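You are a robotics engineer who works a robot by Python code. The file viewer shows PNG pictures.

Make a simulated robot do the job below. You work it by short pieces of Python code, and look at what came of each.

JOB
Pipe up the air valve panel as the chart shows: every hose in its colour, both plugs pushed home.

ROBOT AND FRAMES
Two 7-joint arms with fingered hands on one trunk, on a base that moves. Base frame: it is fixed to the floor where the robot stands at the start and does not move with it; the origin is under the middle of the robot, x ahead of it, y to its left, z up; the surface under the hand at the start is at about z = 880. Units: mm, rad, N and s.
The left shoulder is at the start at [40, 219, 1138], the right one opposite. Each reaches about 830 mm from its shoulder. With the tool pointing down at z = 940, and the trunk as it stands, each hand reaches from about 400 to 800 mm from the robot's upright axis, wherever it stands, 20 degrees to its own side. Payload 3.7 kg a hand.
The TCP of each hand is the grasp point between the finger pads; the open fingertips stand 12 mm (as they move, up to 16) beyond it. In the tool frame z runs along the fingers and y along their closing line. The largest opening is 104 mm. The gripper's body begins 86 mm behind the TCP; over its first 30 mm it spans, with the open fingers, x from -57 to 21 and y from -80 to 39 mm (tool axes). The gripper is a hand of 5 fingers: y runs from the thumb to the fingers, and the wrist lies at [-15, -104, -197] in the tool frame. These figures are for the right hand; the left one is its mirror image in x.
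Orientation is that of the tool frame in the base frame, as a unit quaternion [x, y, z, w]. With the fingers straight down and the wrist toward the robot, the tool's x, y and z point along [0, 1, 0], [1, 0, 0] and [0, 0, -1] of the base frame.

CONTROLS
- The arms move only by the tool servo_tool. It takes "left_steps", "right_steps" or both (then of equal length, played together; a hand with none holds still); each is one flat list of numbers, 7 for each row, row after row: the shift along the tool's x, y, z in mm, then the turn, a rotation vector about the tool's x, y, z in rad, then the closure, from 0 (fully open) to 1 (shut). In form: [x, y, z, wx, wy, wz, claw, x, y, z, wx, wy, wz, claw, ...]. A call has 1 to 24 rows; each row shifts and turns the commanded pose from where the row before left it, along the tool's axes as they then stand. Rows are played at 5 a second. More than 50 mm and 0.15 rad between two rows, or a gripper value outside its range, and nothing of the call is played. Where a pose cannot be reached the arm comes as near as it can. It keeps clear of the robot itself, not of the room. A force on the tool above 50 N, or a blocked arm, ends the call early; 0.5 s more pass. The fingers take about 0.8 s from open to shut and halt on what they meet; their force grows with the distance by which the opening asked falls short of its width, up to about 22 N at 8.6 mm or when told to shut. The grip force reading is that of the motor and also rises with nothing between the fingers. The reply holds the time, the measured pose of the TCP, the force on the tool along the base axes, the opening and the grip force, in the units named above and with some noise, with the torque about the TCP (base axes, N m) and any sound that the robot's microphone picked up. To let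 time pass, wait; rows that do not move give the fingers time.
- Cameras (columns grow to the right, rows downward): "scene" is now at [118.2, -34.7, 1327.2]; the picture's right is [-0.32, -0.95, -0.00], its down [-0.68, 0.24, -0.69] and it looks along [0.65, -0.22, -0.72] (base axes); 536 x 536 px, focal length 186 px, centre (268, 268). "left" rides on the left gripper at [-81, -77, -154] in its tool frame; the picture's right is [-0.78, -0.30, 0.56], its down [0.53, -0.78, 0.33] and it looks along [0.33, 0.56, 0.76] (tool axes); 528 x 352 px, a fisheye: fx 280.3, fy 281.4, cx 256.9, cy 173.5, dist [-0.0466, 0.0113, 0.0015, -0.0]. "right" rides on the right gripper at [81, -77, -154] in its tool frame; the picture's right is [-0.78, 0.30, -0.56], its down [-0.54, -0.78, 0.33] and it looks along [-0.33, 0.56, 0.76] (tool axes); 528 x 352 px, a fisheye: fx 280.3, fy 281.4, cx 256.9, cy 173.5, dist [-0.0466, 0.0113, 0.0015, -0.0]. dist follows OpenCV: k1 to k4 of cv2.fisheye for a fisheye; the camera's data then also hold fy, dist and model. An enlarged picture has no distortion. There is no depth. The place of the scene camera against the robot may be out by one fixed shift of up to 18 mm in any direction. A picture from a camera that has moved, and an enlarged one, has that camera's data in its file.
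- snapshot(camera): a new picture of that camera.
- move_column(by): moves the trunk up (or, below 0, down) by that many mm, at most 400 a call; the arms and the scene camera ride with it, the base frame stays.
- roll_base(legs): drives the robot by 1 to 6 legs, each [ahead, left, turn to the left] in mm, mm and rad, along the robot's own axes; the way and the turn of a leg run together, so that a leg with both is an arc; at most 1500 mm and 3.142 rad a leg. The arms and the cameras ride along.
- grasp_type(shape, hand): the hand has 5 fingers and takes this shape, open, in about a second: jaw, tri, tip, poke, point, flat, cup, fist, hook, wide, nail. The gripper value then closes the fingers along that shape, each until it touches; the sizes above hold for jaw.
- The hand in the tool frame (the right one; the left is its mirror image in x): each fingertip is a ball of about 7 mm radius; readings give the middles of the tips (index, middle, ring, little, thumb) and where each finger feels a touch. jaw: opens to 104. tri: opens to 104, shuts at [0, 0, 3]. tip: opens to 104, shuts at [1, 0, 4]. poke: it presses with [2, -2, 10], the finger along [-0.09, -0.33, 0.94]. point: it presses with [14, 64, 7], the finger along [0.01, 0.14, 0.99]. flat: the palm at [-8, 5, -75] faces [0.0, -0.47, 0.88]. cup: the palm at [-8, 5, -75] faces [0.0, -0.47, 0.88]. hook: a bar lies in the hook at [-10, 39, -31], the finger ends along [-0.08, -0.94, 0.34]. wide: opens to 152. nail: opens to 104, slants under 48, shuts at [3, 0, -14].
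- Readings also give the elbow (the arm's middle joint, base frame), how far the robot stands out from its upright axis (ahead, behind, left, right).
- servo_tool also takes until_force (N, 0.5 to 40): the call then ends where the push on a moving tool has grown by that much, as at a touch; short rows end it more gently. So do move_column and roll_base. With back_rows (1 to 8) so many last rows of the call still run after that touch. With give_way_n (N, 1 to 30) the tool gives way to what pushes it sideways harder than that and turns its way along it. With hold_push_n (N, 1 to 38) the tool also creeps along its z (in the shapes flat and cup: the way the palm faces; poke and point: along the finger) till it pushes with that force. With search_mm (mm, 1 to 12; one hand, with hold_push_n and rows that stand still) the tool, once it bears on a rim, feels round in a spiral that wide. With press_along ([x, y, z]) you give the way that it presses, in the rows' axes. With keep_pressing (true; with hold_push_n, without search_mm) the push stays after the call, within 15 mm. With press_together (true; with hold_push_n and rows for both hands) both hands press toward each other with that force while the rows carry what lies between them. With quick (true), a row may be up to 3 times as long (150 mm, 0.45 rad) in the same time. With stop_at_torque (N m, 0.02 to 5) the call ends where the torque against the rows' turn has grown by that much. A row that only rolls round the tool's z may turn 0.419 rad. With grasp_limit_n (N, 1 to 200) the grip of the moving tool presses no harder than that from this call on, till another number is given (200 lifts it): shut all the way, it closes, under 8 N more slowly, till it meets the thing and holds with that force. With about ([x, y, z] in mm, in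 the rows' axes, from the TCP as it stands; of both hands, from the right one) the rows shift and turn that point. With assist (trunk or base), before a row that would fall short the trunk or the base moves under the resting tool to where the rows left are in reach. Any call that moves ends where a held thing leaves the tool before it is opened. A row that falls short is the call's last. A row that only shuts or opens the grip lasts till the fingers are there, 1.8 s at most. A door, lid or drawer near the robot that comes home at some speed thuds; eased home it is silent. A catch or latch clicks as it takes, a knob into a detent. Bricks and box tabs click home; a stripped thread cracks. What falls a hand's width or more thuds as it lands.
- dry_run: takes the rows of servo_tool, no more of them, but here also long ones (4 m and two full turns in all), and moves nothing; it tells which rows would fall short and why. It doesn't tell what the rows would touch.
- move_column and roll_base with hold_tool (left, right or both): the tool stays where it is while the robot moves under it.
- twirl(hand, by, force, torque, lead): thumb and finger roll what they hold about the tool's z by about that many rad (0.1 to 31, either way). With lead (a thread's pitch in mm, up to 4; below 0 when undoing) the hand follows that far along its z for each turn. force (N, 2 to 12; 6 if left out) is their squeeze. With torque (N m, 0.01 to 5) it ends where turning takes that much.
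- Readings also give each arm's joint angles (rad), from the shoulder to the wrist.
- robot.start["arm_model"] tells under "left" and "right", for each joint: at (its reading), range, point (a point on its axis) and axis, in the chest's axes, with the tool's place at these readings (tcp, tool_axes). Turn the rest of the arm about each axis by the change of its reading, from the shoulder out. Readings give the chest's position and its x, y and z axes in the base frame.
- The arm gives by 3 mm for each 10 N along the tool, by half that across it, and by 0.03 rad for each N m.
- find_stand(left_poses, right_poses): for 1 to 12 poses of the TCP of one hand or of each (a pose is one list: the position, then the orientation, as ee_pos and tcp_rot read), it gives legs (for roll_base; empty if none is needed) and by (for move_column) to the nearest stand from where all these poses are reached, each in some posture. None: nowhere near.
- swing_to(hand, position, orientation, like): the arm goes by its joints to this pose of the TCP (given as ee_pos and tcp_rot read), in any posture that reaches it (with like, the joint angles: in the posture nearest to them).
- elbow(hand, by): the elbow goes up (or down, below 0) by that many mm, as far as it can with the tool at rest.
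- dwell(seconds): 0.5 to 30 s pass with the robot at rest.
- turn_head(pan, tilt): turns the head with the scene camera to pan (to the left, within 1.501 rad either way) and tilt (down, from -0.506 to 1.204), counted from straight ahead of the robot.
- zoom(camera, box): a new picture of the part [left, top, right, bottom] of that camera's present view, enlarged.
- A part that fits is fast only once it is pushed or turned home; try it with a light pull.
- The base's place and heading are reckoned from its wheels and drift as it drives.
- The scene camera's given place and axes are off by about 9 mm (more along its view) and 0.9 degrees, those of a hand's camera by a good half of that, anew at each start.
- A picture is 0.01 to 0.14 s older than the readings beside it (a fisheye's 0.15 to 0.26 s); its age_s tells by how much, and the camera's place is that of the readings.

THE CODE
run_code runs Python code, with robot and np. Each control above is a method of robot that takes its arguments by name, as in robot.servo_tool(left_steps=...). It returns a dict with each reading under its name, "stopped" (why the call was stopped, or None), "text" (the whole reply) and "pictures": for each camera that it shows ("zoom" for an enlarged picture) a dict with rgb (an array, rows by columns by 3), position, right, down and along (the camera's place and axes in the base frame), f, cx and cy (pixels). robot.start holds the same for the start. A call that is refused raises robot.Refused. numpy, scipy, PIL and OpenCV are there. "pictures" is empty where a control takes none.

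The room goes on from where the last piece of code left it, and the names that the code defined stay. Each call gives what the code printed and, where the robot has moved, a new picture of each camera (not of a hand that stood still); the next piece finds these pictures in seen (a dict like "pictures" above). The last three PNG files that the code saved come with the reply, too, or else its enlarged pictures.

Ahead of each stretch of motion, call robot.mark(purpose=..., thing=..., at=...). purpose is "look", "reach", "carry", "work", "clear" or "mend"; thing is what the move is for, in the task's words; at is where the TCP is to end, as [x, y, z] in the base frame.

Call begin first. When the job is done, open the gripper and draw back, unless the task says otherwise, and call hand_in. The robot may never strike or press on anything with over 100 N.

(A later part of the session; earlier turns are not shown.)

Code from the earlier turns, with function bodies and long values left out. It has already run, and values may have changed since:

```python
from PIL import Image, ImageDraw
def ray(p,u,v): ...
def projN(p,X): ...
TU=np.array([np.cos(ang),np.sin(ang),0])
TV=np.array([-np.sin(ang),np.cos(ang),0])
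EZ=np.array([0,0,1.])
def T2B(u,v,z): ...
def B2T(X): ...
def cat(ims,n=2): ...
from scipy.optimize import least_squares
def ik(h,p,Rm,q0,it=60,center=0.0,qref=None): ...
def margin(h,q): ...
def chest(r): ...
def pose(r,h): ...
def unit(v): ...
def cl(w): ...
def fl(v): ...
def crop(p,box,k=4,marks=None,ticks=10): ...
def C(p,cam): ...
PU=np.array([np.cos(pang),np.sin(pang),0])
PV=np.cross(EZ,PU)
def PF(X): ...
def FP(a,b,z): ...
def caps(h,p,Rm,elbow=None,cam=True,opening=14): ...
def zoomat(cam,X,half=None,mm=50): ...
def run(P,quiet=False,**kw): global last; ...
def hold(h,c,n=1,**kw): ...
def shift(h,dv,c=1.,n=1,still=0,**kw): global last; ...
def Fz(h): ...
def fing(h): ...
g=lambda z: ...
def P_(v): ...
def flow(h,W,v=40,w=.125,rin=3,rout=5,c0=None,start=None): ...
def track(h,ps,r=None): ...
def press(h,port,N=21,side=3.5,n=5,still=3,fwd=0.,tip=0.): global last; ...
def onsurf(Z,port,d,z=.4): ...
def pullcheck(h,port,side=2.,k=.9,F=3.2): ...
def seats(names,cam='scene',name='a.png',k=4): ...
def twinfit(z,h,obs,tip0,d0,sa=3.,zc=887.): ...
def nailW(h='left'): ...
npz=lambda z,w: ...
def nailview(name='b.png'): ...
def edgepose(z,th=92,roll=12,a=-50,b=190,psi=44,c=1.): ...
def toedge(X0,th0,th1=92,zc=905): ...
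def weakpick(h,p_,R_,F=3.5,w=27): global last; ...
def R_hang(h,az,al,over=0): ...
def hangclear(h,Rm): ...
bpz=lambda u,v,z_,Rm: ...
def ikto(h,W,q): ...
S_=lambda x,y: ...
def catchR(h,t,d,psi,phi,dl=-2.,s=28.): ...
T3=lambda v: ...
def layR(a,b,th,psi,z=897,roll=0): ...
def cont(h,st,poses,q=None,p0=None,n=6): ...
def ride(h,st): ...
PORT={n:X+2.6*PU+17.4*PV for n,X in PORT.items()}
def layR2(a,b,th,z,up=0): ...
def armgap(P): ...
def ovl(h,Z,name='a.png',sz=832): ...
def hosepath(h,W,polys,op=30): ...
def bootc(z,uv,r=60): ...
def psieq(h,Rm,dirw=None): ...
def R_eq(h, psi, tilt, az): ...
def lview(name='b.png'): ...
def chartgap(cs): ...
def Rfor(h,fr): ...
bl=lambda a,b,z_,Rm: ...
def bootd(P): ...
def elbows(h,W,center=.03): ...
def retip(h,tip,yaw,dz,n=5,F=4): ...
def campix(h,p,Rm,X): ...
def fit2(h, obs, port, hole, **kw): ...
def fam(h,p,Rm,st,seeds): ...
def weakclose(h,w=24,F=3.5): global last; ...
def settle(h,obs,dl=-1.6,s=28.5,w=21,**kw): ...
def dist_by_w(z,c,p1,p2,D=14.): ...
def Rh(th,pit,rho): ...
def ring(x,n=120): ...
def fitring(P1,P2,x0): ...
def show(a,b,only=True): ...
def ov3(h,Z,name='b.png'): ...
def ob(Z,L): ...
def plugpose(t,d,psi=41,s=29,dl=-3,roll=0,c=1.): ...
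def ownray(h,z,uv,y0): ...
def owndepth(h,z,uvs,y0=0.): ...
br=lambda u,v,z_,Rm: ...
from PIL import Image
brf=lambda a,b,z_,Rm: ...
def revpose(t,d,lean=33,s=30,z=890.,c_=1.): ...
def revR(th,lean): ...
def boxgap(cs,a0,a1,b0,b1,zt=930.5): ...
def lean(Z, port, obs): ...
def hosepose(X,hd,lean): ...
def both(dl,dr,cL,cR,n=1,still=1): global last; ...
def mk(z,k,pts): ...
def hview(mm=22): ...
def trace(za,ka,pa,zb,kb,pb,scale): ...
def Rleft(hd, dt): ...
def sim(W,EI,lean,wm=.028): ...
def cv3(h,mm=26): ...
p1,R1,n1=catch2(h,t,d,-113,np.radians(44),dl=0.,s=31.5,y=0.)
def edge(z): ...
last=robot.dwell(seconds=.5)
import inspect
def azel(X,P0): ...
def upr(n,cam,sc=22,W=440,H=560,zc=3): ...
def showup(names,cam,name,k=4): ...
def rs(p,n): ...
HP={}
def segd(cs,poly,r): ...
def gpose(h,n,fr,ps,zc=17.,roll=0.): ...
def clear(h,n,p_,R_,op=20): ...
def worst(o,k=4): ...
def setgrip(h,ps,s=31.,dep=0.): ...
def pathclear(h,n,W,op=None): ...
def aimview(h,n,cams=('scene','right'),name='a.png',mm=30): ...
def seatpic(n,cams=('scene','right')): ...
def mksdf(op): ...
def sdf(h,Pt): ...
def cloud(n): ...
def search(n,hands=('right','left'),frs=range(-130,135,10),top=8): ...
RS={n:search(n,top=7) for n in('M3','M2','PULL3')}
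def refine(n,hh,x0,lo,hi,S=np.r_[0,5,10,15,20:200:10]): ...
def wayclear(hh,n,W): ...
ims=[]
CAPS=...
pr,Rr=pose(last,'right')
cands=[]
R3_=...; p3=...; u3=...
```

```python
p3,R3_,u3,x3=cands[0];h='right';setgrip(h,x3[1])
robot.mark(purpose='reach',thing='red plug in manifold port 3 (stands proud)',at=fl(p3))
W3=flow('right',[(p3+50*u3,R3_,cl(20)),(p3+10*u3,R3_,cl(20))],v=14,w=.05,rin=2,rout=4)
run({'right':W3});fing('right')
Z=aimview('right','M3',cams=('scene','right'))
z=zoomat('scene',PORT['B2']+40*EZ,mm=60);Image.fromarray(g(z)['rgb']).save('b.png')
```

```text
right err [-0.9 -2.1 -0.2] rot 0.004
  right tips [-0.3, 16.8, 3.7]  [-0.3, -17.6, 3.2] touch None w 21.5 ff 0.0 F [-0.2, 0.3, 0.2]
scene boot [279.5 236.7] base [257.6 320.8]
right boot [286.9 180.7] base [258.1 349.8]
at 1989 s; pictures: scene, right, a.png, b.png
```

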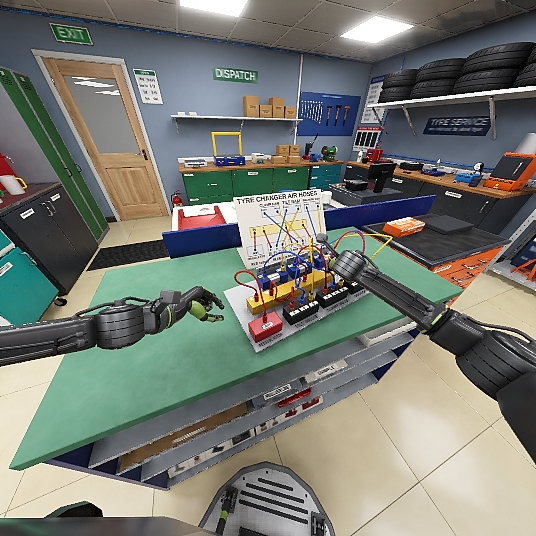

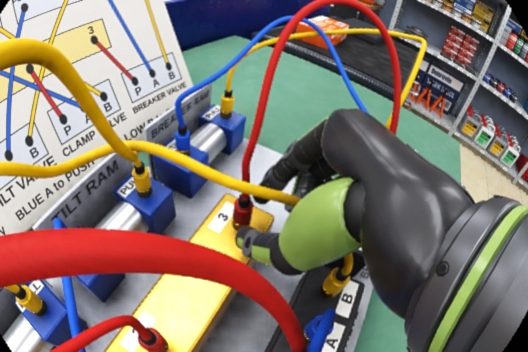

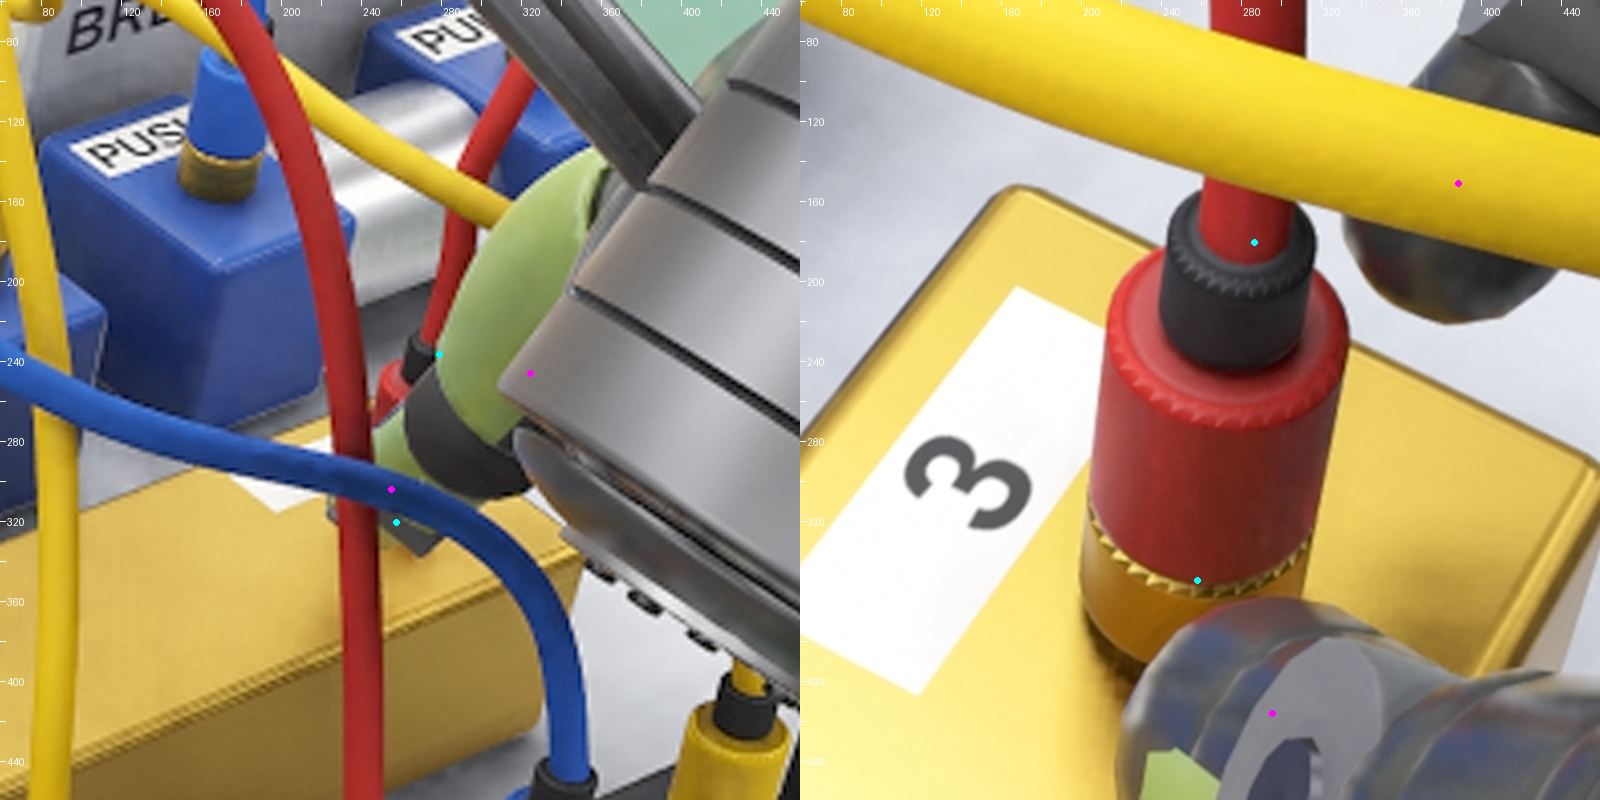

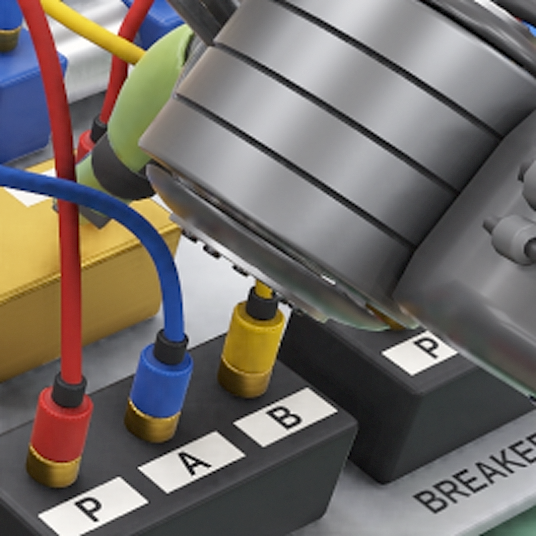

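```python
fw3=unit(np.cross(R3_[:,1],EZ));fw3*=np.sign(fw3@R3_[:,2])
run({h:flow(h,[(p3+1.4*fw3,R3_,cl(20))],v=7,rin=2,rout=2)});fing(h)
Z=aimview('right','M3',cams=('scene','right'));S0=seatpic('M3',('right','left'));cat(S0,2).save('b.png')
```

```text
right err [-0.2 -0.  -0.3] rot 0.004
  right tips [-0.3, 16.8, 3.7]  [-0.3, -17.6, 3.2] touch None w 21.5 ff 0.0 F [-0.2, -0.6, 0.2]
scene boot [279.5 236.6] base [257.7 320.7]
right boot [287.8 181.9] base [250.5 348.6]
at 1991 s; pictures: scene, right, a.png, b.png
```

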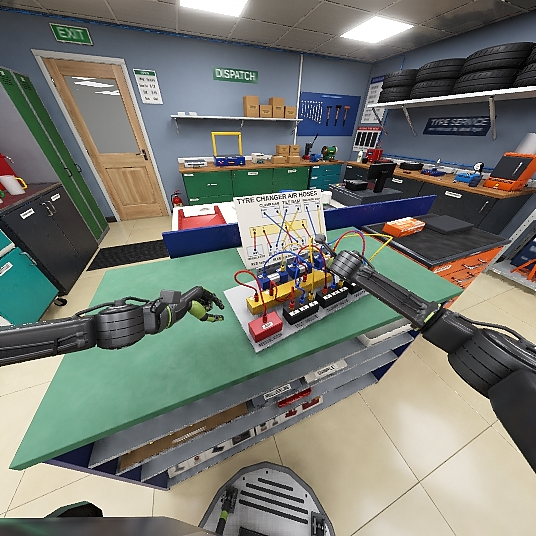

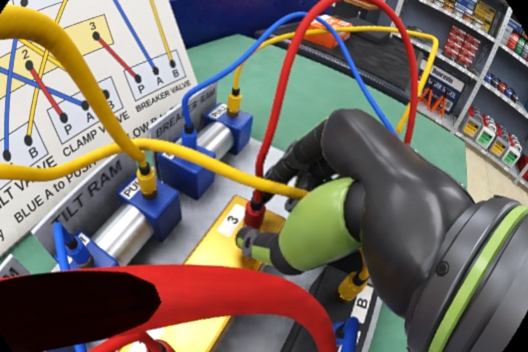

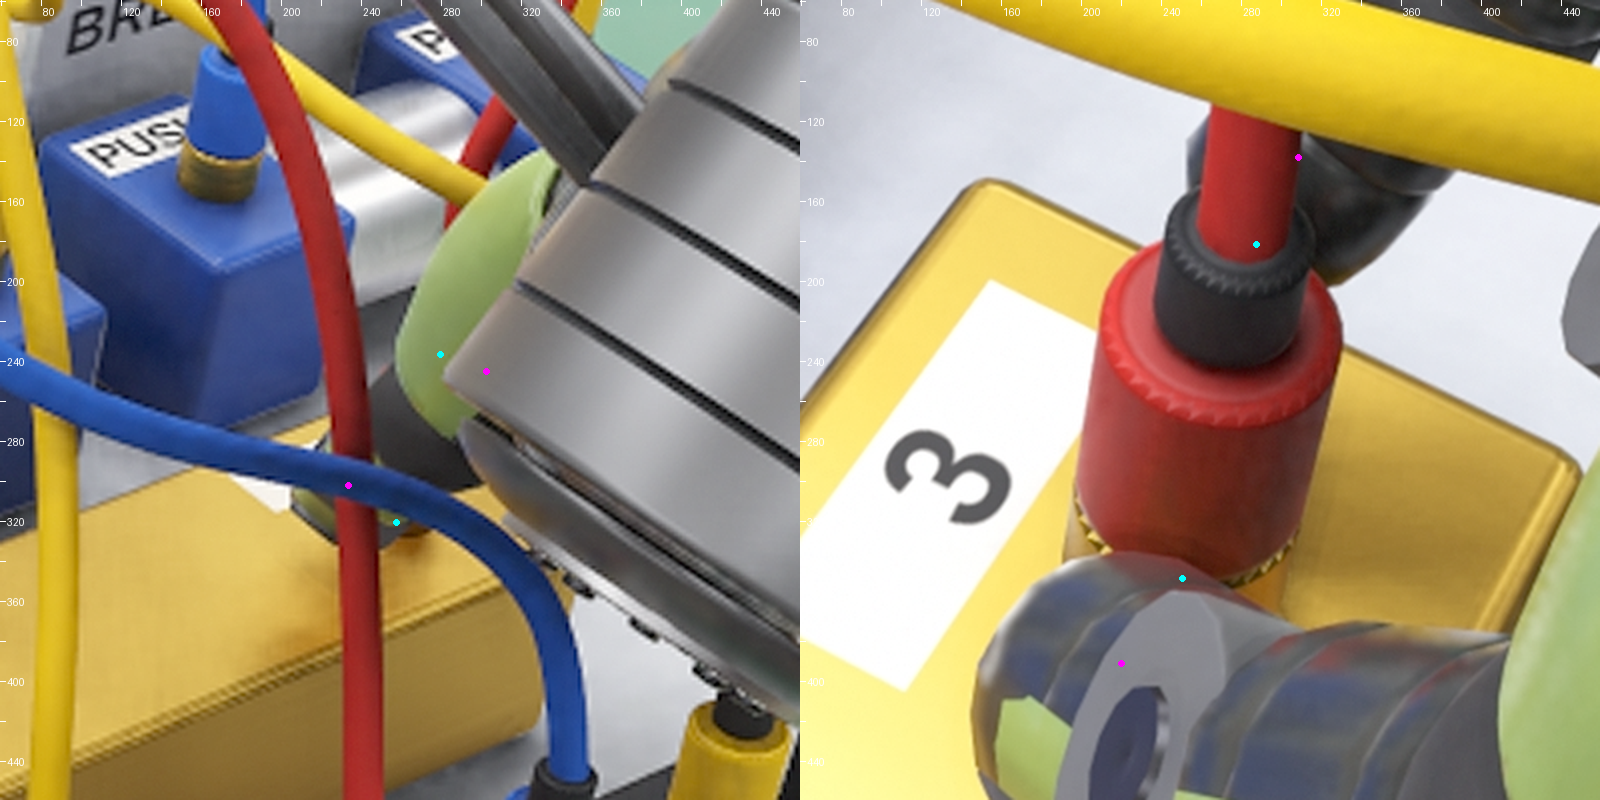

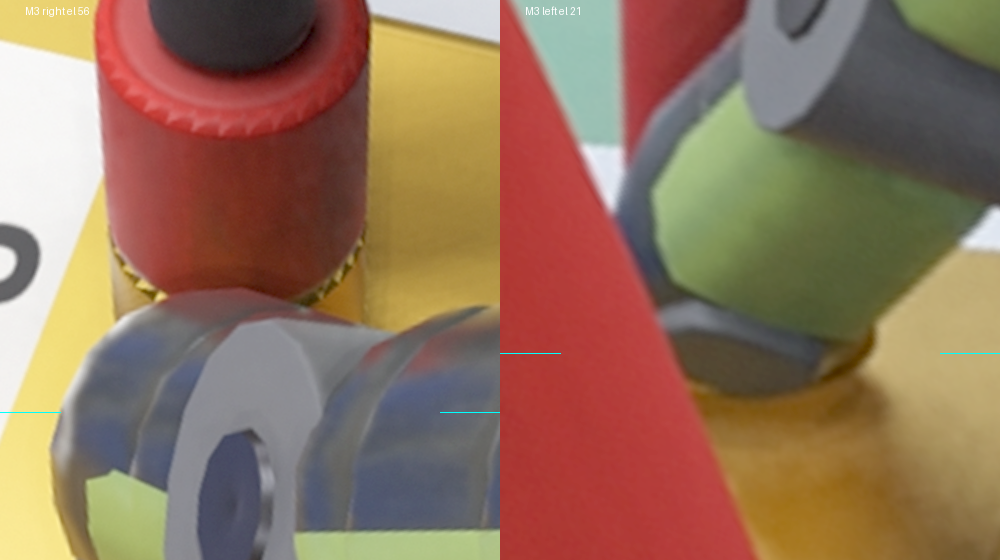

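```python
robot.mark(purpose='work',thing='press the red plug in manifold port 3 fully home',at=fl(p3-2*EZ))
hold(h,1.,2);fing(h)
S1=seatpic('M3',('right','left'))
if last[h+'_finger_force']>18 and last[h+'_grip_width']>6:
    ok=press(h,'M3',N=21,side=0.,n=3,still=4);print(ok)
S2=seatpic('M3',('right','left'));cat(S1+S2,2).save('a.png')
```

```text
right tips [1.8, 10.6, 4.6]  [0.0, -10.4, 3.8] touch [[1.1, 6.4, 4.0], None, None, None, [0.1, -7.0, 2.8]] w 7.1 ff 22.1 F [-0.4, -0.9, 0.2]
  >> []
   right M3 pin [  6.    2.5 -14.6] tilt 11.2 2.6 F [-1.3 -3.3 20.7]
  right tips [1.8, 10.6, 4.6]  [1.0, -11.1, 2.2] touch [[1.9, 8.4, 3.7], None, None, None, [0.7, -6.1, 2.8]] w 7.1 ff 22.3 F [-1.5, -3.2, 20.7]
False
at 1994 s; pictures: scene, right, a.png
```

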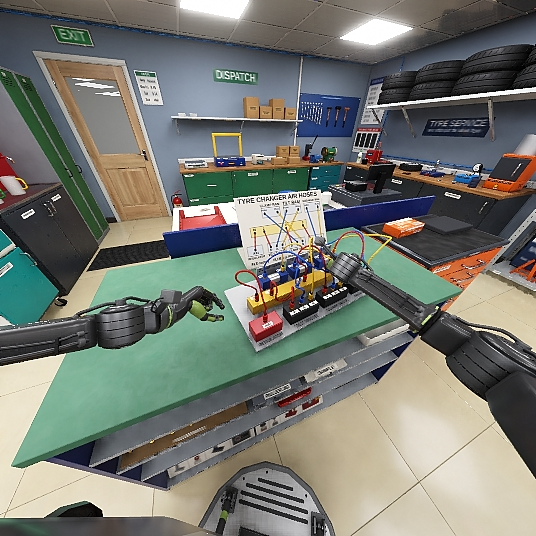

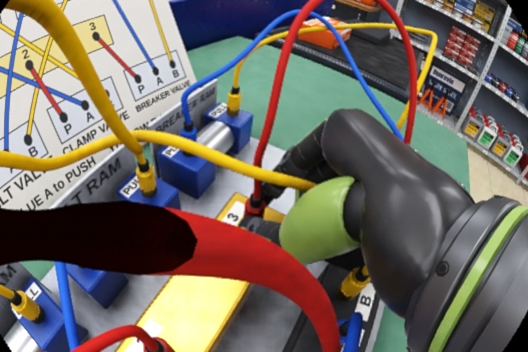

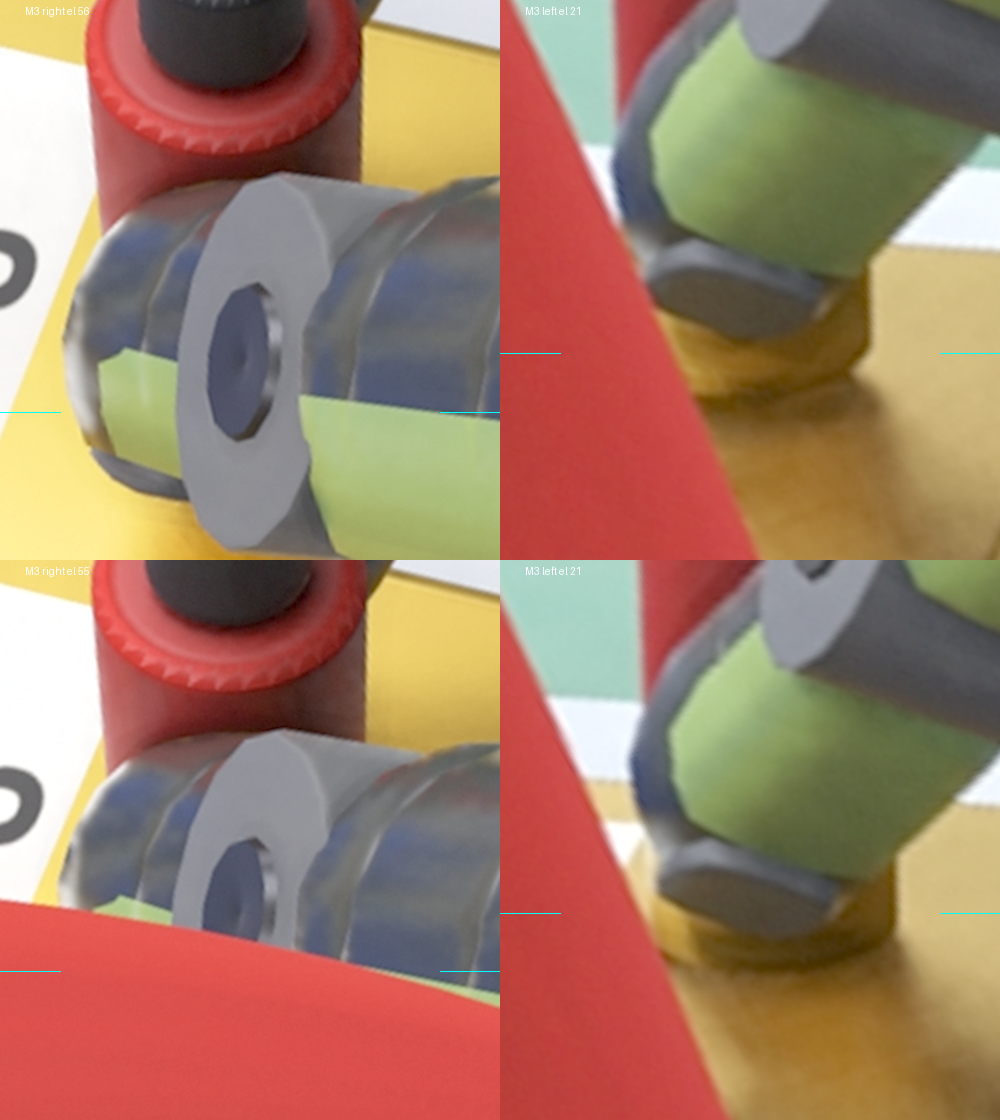

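```python
robot.mark(purpose='clear',thing='red plug in manifold port 3',at=fl(p3+110*u3))
shift(h,Fz(h)*.76*EZ-1.5*fw3,n=3,still=1);print(Fz(h))
hold(h,cl(20),2);fing(h)
W3=flow('right',[(p3+14*u3,R3_,cl(20)),(p3+110*u3,R3_,cl(20))],v=18,w=.05,rin=3,rout=3);wayclear('right','M3',W3)
run({'right':W3});fing('right')
showup(['M1','M2','M3','PULL3'],'right','a.png');showup(['M1','M2','M3','PULL3'],'left','b.png')
```

```text
9.1
  right tips [0.2, 17.0, 4.7]  [0.1, -19.5, 2.9] touch None w 20.6 ff 0.0 F [-0.4, 0.9, -0.3]
  pen Y2+0 Y2+1 Y2+2 Y2-1 Y2+0 Y2+1 Y2+1 Y2-9 Y2-15 Y2-17
   right err [ 1.  -1.8 -6.6] rot 0.005
  right tips [0.2, 17.0, 4.7]  [0.2, -17.7, 2.8] touch None w 20.3 ff 0.0 F [0.9, 0.5, 0.5]
at 1999 s; pictures: scene, right, a.png, b.png
```

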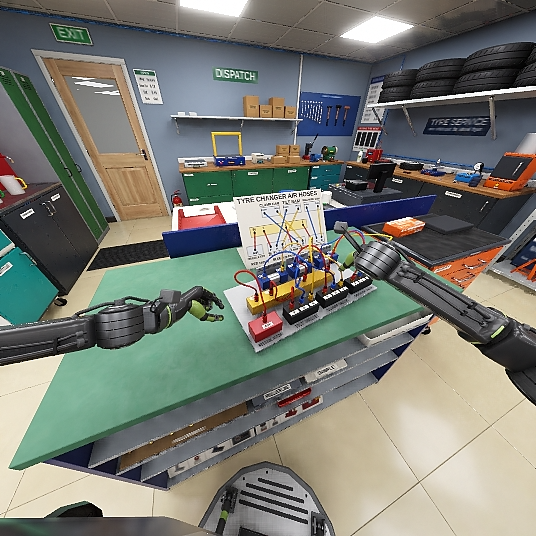

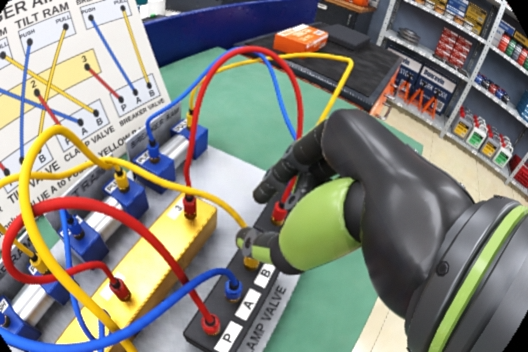

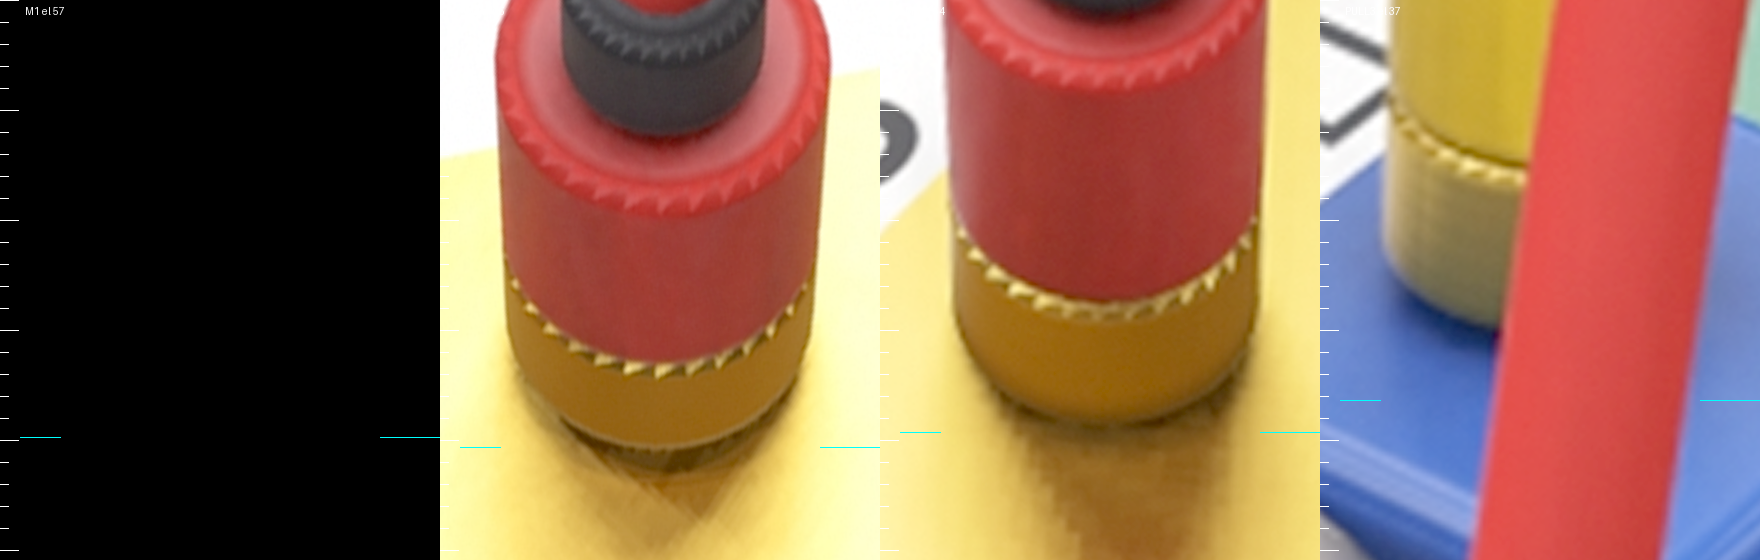

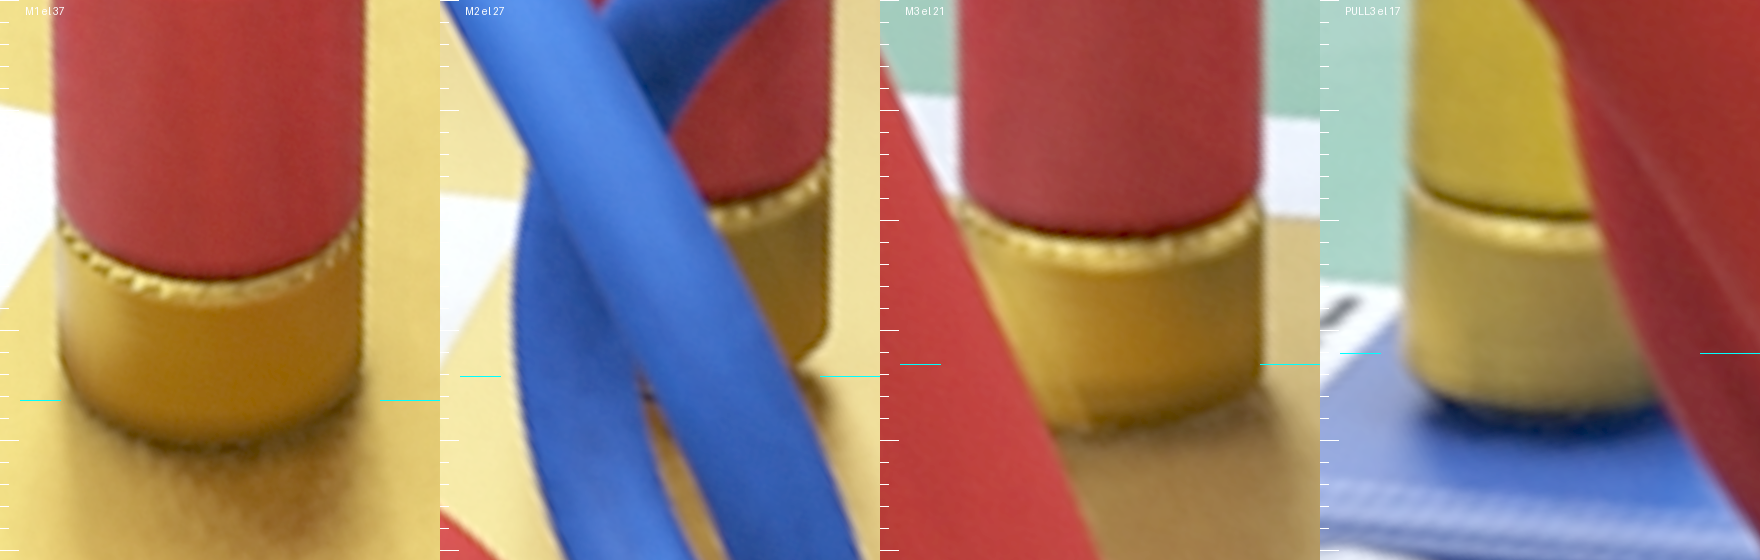

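```python
zs=robot.zoom(camera='scene',box=[225,245,325,345])['pictures']['zoom']
zl=robot.zoom(camera='left',box=[290,0,490,200])['pictures']['zoom']
zr=robot.zoom(camera='right',box=[0,152,200,352])['pictures']['zoom']
for z,k,nm in((zs,'scene','a.png'),(zl,'left','b.png'),(zr,'right','c.png')):
    H=z['rgb'].shape[0];im=crop(g(z),(0,0,H,H),2,ticks=20);d_=ImageDraw.Draw(im)
    for kk in('U1','R0','R1','U2','R2'): d_.line([tuple(x) for x in (projN(C(z,k),HP[kk])+.5)*2],fill={'R':'magenta','U':'cyan'}[kk[0]],width=1)
    im.save(nm)
```

```text
at 1999 s; pictures: a.png, b.png, c.png
```

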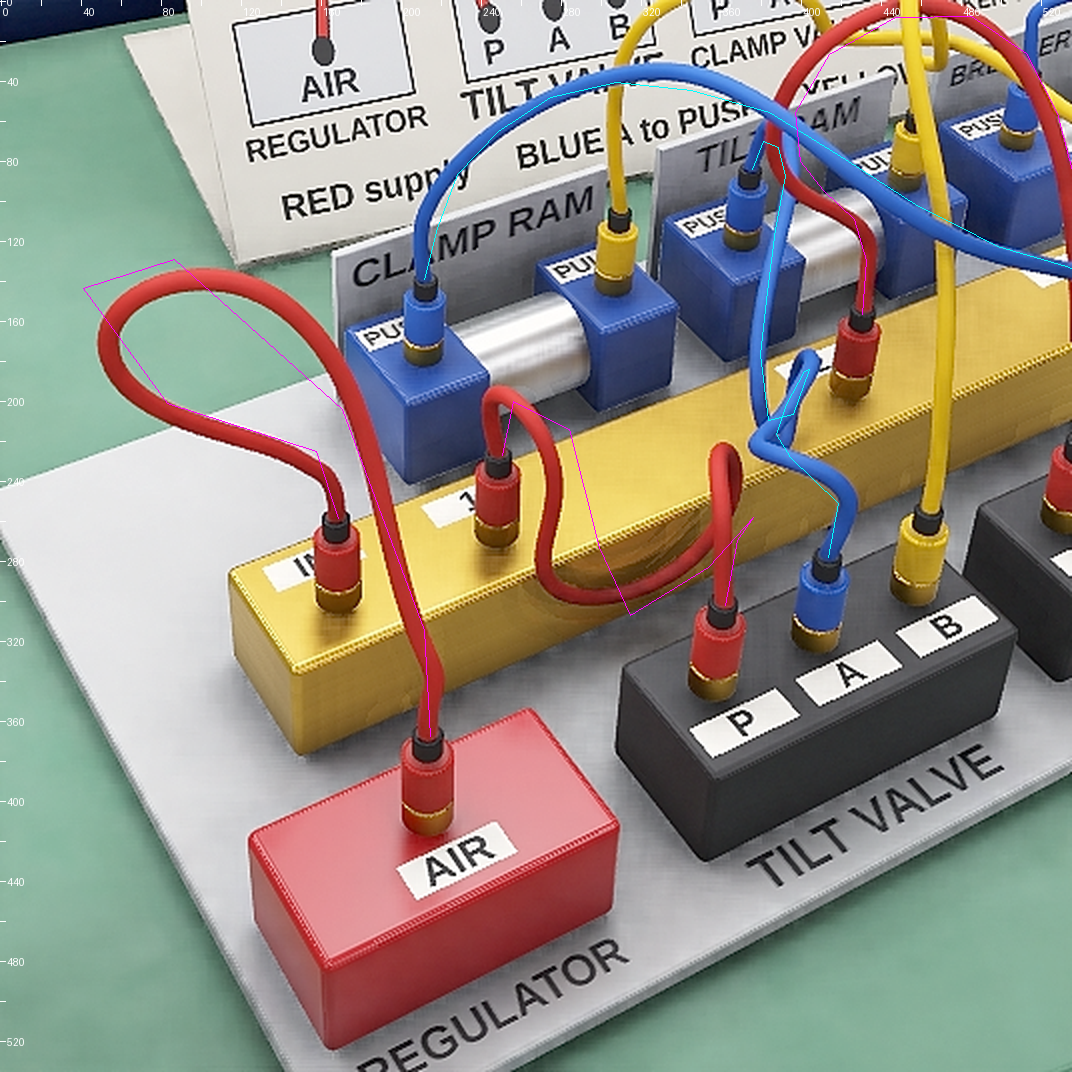

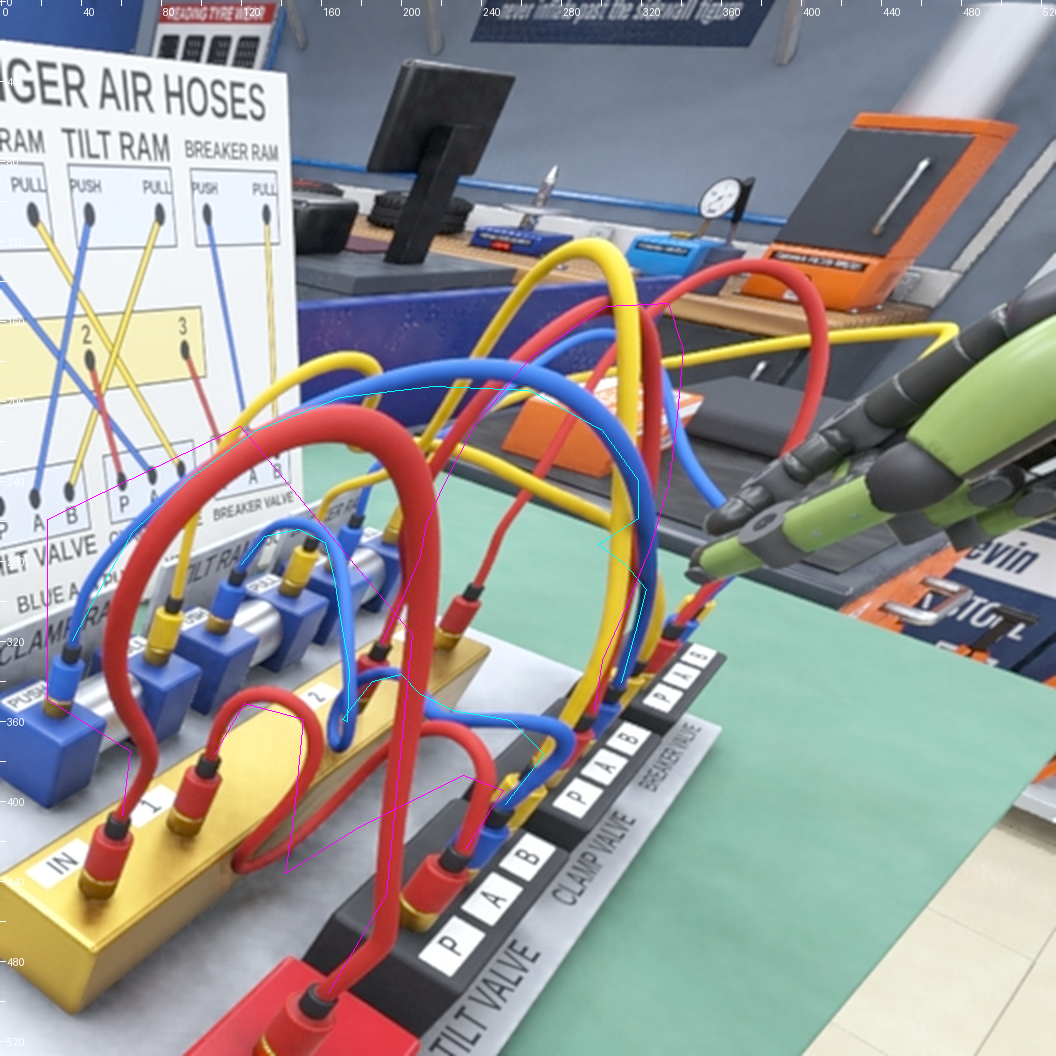

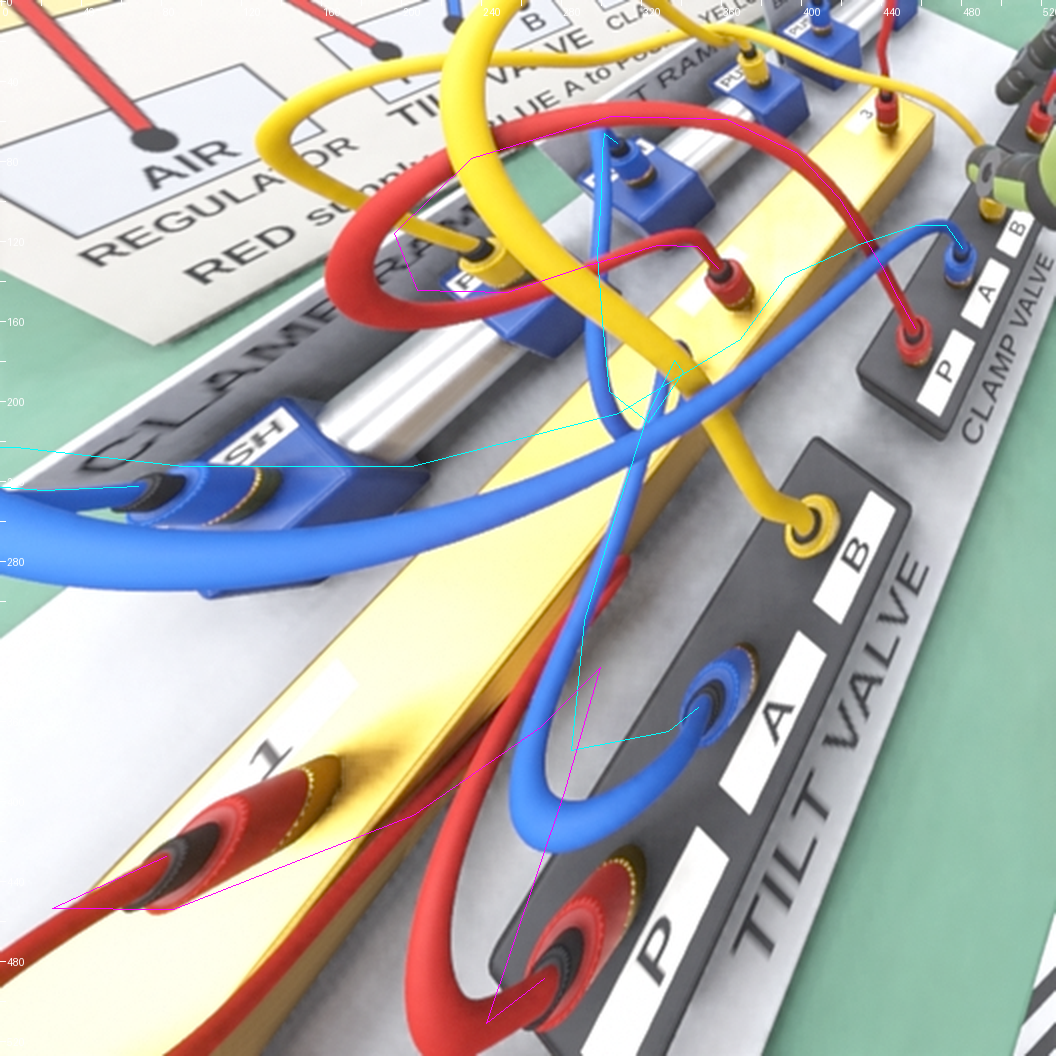

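```python
PK={'U1':{'scene':[(826,560),(845,515),(848,490),(820,465),(780,455),(757,440),(775,420),(795,385),(803,358),(812,357),(803,390),(790,435),(775,445),(760,410),(758,350),(770,270),(790,190),(790,145),(770,125),(752,165)],
'left':[(497,815),(530,785),(567,750),(555,725),(500,720),(440,712),(405,682),(380,673),(355,682),(335,715),(338,747),(348,730),(350,670),(345,600),(330,550),(300,525),(268,527),(245,555),(238,570)],
'right':[(705,715),(670,780),(600,825),(550,830),(530,790),(540,700),(580,590),(630,480),(660,390),(680,348),(690,360),(665,410),(635,440),(610,410),(595,330),(600,220),(600,140),(612,145)]},
'U2':{'scene':[(1072,270),(980,245),(900,200),(830,150),(760,100),(690,73),(620,72),(540,100),(470,150),(430,215),(425,280)],'left':[(620,685),(643,600),(648,510),(620,435),(570,390),(500,368),(420,372),(330,398),(220,455),(140,525),(85,595),(70,650)],'right':[(962,250),(945,228),(905,245),(830,305),(720,400),(600,465),(450,520),(280,557),(120,560),(0,530)]},
'R2':{'scene':[(865,315),(868,245),(850,220),(800,190),(778,150),(785,95),(830,40),(900,10),(970,20),(1030,80),(1065,170)],'left':[(383,645),(403,580),(412,510),(445,450),(500,380),(550,330),(600,305),(640,305),(655,360),(652,480),(630,630),(595,715)],'right':[(722,270),(700,240),(670,240),(600,268),(520,300),(420,318),(350,305),(337,265),(370,210),(450,160),(540,125),(630,110),(730,122),(810,170),(870,250),(912,325)]},
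'R0':{'scene':[(428,735),(436,690),(410,610),(380,500),(350,400),(300,315),(230,280),(160,285),(112,325),(115,370),(170,415),(260,445),(320,475),(336,520)],'left':[(320,995),(380,945),(395,820),(415,680),(425,540),(410,465),(370,425),(310,420),(230,455),(160,530),(122,620),(120,690),(148,760),(140,795),(118,820)]},
'R1':{'scene':[(498,455),(490,405),(502,395),(530,415),(552,470),(545,540),(555,585),(595,598),(660,580),(715,535),(735,480),(722,450),(716,480),(722,600)],'left':[(208,760),(222,715),(255,693),(295,705),(315,745),(295,795),(255,840),(238,866),(280,845),(340,795),(400,742),(445,728),(480,755),(488,800),(458,855)]}}
CZ={'scene':C(zs,'scene'),'left':C(zl,'left'),'right':C(zr,'right')}
for k,vw in PK.items():
    X0=rs(HP[k],26);RY=[]
    for cam,pts in vw.items(): RY+=[ray(CZ[cam],u/2-.5,v/2-.5) for u,v in rs(pts,2*len(pts))]
    O=np.array([r[0] for r in RY]);Dv=np.array([r[1] for r in RY])
    def res(x):
        X=np.vstack([X0[0],x.reshape(-1,3),X0[-1]]);Q=X[None]-O[:,None];Q=Q-(Q*Dv[:,None]).sum(-1)[...,None]*Dv[:,None];a=Q[:,:-1];ab=Q[:,1:]-a
        t=np.clip(-(a*ab).sum(-1)/((ab*ab).sum(-1)+1e-6),0,1);dd=np.linalg.norm(a+t[...,None]*ab,axis=-1).min(1)
        L=np.linalg.norm(np.diff(X,axis=0),axis=1);return np.r_[dd/1.5,np.diff(X,2,axis=0).ravel()/5,(L-L.mean())/2,(X-X0).ravel()/25]
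    so=least_squares(res,X0[1:-1].ravel(),max_nfev=60);HP[k]=np.vstack([X0[0],so.x.reshape(-1,3),X0[-1]])
    print(k,'rms %.1f'%(1.5*np.sqrt((so.fun[:len(RY)]**2).mean())),' '.join('(%d,%d,%d)'%tuple(PF(x)) for x in HP[k][::2]))
RS['M2']=search('M2',frs=range(-130,135,8),top=8)
```

```text
U1 rms 0.9 (128,0,963) (126,-3,994) (116,17,994) (134,38,981) (159,56,973) (178,75,960) (178,76,936) (159,67,946) (162,79,970) (179,98,985) (199,118,993) (215,142,993) (223,163,977)
U2 rms 1.1 (263,0,963) (251,8,989) (231,13,1010) (207,15,1028) (181,19,1042) (158,28,1059) (140,46,1074) (132,73,1078) (128,102,1068) (115,125,1053) (100,142,1033) (91,156,1007) (89,166,978)
R2 rms 0.6 (226,0,963) (225,6,988) (227,16,1012) (228,28,1034) (225,41,1057) (215,53,1077) (195,62,1090) (172,71,1086) (159,79,1065) (163,84,1039) (179,86,1017) (199,86,999) (209,85,976)
R0 rms 0.5 (0,0,963) (0,-1,988) (-3,7,1013) (-5,16,1038) (-8,25,1062) (-16,34,1085) (-35,47,1094) (-51,58,1079) (-48,63,1055) (-33,67,1034) (-16,71,1015) (0,73,996) (11,78,974)
R1 rms 0.7 (69,82,963) (65,81,986) (67,61,994) (66,49,974) (68,53,949) (76,57,925) (96,58,911) (119,54,916) (128,48,938) (125,41,962) (113,32,983) (98,15,991) (91,2,975)
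M2
  0.39 right -58 35 -15 50 25 U2 9 U1 9 R2 0
  0.40 right -42 25 -15 35 -12 U2 15 Y1 0 U1 6 R2 8
  0.41 right 102 25 -15 50 -12 U2 -1 Y2 11 R2 0
  0.43 right -58 35 0 35 -25 U2 7 Y1 2 R0 2 U1 9
  0.44 right -66 35 0 50 12 U2 14 Y1 1 U1 10 R2 0
  0.45 right -50 35 -15 35 -25 U2 1 R0 0 U1 10 R2 0
  0.48 right 30 35 15 70 -12 U2 6 Y2 9 R2 7
  0.48 right 30 25 15 70 -25 Y2 7 R2 11
  0.27 left -90 45 -15 35 12 U2 4 R0 4 U1 7
  0.30 left 118 45 -15 35 25 Y1 5 Y2 -1 U1 0
  0.31 left -66 45 -15 50 -25 U2 6 Y1 0 R1 0 U1 8 R2 0
  0.33 left -74 45 -15 35 -12 R0 2 R1 1 U1 8
  0.34 left 134 25 15 35 12 Y1 5 Y2 11 U1 4 R2 0
  0.35 left -74 45 0 50 -12 Y1 3 R1 2 U1 9
  0.36 left -82 45 -15 35 -12 U2 5 U1 9
  0.37 left -82 45 0 35 -25 U2 -1 R0 7 U1 9
at 1999 s; pictures: none, as the robot has not moved
```

```python
p2,R2_,u2,x2=refine('M2','left',[-80,45,-15,35,-12],[-100,32,-25,20,-30],[-60,52,5,55,25],S=np.r_[0,5,10,15,20:240:10])
P_,r_,al,lb=cloud('M2');cs=caps('left',p2,R2_,opening=20)
for k in('U1','U2','R2','Y1'): print(k,segd(cs,HP[k],3).round().astype(int))
pl,Rl=pose(last,'left');print(PF(p2+200*u2),u2@PU,u2@PV,u2[2])
for via in ([FP(-110,-20,1010),FP(-20,-50,1100)],[FP(-125,30,1060),FP(-70,10,1180)],[FP(-90,-30,1000),FP(30,-50,1060)]):
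    WL=flow('left',[(via[0],R1,cl(20)),(via[1],R2_,cl(20)),(p2+150*u2,R2_,cl(20)),(p2+70*u2,R2_,cl(20)),(p2+25*u2,R2_,cl(20))],v=28,w=.08)
    wayclear('left','M2',WL);track('left',WL)
```

```text
M2 left [-77.  47.  -3.  41. -24.] U2 -3 Y1 -3 R0 -1 R1 0 U1 8 R2 -3
U1 [ 12  10   7  11  -1   1  -6  -3   8 -10  -4   7   6  14  23   3  20   6
 115  90]
U2 [59 42 17 96 76 36 80 76 73 72 78 84 48 57 68 44 13 22 53 60]
R2 [ 8 17 30 10 16 22 28 42 58 29 42 58 35 51 67 48 15 61 60 73]
Y1 [48 22  4 87 83 69 71 69 68 54 52 53 76 82 85 47 31 35 54 67]
[  56.7  119.5 1082. ] -0.735395617670181 0.18506937794951211 0.6518762235707587
  pen A1-53 A1-53 A1-53 A1-53 A1-53 A1-53 A1-53 A1-53 A1-53 A1-53 A1-53 A1-53 A1-53 A1-53 R0-41 R0-21 R0+7 R0+10 R0-1 R0-2 R0-3 U2-2 U2-5 U2-8 U1-1 R1-2 R1+0 R1+0
  track left end [ 1.35  0.29 -1.54  1.54  0.41 -1.4   2.6 ] min margin 0.03 maxerr 153.4 elbow over table z 1112
  pen A1-53 A1-53 A1-53 A1-53 A1-53 A1-53 A1-53 A1-53 A1-53 A1-53 A1-53 A1-53 A1-53 A1-53 A1-53 R0-53 R0-43 R0-33 R0-17 R0-21 R0-9 R0-3 U2-3 U2-5 U2-8 U1-1 R1-2 R1+0 R1+0
  track left end [ 1.32  0.29 -1.51  1.54  0.39 -1.4   2.58] min margin 0.03 maxerr 63.1 elbow over table z 1105
  pen A1-53 A1-53 A1-53 A1-53 A1-53 A1-53 A1-53 R0-53 R0-46 R0-42 R0-42 R0-44 R0-47 R0-45 R0-29 R0+0 R0+10 R0+15 R0+3 R0-3 U2-2 U2-5 U2-8 U1-1 R1-2 R1+0 R1+0
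  track left end [ 1.33  0.29 -1.52  1.54  0.4  -1.4   2.59] min margin 0.03 maxerr 112.7 elbow over table z 1108
at 1999 s; pictures: none, as the robot has not moved
```

```python
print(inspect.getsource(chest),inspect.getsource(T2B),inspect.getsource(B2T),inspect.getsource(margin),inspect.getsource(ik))
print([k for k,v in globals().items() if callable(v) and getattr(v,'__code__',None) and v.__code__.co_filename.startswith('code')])
for r in RS['PULL3'][:400]:
    pass
rr=[r for r in search('PULL3',hands=('right',),frs=range(-30,135,8),top=0) if r[0]<.1]
for fr in sorted(set(r[2] for r in rr)):
    b=min([r for r in rr if r[2]==fr],key=lambda r:r[0]+.01*abs(r[4])+.005*abs(r[3]-48));print('%.2f'%b[0],*b[1:])
```

```text
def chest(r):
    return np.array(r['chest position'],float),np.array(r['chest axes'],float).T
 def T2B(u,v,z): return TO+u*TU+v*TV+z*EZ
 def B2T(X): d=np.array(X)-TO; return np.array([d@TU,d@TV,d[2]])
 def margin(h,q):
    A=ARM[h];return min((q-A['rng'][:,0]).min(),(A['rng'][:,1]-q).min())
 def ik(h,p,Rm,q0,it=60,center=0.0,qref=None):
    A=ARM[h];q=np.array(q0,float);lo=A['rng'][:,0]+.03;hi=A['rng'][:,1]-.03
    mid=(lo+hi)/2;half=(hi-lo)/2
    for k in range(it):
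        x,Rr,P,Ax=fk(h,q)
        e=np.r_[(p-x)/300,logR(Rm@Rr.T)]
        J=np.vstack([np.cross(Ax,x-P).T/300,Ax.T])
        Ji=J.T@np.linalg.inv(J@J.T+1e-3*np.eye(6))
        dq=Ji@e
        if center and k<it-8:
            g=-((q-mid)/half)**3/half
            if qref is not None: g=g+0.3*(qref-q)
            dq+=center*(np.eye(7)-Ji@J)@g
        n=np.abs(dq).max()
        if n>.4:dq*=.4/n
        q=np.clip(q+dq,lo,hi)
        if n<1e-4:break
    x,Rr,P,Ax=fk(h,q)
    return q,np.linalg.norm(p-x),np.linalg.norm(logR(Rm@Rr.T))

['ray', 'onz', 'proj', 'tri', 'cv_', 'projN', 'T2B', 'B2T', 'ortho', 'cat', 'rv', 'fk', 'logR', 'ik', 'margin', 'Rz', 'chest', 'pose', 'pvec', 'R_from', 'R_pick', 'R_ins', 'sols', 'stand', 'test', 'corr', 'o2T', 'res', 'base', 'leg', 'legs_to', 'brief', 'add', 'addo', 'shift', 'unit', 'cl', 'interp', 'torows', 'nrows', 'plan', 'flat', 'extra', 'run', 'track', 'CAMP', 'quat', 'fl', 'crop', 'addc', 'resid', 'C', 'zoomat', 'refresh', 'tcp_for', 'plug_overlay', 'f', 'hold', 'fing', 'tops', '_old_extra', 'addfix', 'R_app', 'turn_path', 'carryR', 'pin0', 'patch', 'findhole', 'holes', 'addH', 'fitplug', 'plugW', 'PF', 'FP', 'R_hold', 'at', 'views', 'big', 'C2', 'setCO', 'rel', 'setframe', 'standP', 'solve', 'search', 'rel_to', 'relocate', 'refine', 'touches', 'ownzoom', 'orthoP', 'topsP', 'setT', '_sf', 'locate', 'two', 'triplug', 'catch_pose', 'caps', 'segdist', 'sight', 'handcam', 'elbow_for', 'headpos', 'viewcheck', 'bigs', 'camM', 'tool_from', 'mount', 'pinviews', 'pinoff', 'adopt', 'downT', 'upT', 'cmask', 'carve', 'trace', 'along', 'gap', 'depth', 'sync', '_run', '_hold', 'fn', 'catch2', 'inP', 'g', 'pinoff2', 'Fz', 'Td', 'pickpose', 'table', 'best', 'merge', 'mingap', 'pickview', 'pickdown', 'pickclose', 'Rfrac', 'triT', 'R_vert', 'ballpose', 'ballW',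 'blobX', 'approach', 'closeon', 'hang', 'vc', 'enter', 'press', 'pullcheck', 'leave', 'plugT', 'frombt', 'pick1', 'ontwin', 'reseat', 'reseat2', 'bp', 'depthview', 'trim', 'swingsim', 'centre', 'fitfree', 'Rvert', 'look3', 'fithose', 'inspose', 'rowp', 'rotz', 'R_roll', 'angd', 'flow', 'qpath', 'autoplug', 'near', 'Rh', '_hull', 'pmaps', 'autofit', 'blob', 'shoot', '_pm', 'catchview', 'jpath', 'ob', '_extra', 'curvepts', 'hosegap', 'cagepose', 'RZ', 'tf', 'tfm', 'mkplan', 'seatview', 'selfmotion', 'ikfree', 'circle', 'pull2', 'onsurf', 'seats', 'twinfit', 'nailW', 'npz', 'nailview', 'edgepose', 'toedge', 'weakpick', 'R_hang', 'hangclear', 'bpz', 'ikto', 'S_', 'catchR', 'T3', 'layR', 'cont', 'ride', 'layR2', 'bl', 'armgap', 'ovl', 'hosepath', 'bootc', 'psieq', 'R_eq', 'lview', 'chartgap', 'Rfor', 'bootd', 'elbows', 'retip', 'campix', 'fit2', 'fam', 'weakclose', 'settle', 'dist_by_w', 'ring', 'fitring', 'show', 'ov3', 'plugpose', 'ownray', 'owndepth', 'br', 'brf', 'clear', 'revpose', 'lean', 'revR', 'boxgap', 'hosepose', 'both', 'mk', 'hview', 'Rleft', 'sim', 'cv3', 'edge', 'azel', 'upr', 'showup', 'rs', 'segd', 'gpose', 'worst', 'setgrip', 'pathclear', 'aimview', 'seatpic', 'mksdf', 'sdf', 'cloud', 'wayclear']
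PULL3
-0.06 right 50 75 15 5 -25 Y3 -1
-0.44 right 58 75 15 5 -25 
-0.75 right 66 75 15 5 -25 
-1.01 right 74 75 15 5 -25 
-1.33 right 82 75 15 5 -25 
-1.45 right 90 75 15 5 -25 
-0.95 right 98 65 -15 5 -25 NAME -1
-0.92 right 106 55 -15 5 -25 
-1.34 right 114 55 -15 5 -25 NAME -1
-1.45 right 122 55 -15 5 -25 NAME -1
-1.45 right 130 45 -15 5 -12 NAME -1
at 1999 s; pictures: none, as the robot has not moved
```

```python
print(last['robot x, y, heading'],B2T(np.r_[last['robot x, y, heading'][:2],0]),TU,TV,PU,PV)
```

```text
[601.2, -832.9, 0.8] [ 344.  -322.8    0. ] [ 1.  -0.2  0. ] [ 0.2  1.  -0. ] [ 1.  -0.1  0. ] [ 0.1  1.  -0. ]
at 1999 s; pictures: none, as the robot has not moved
```

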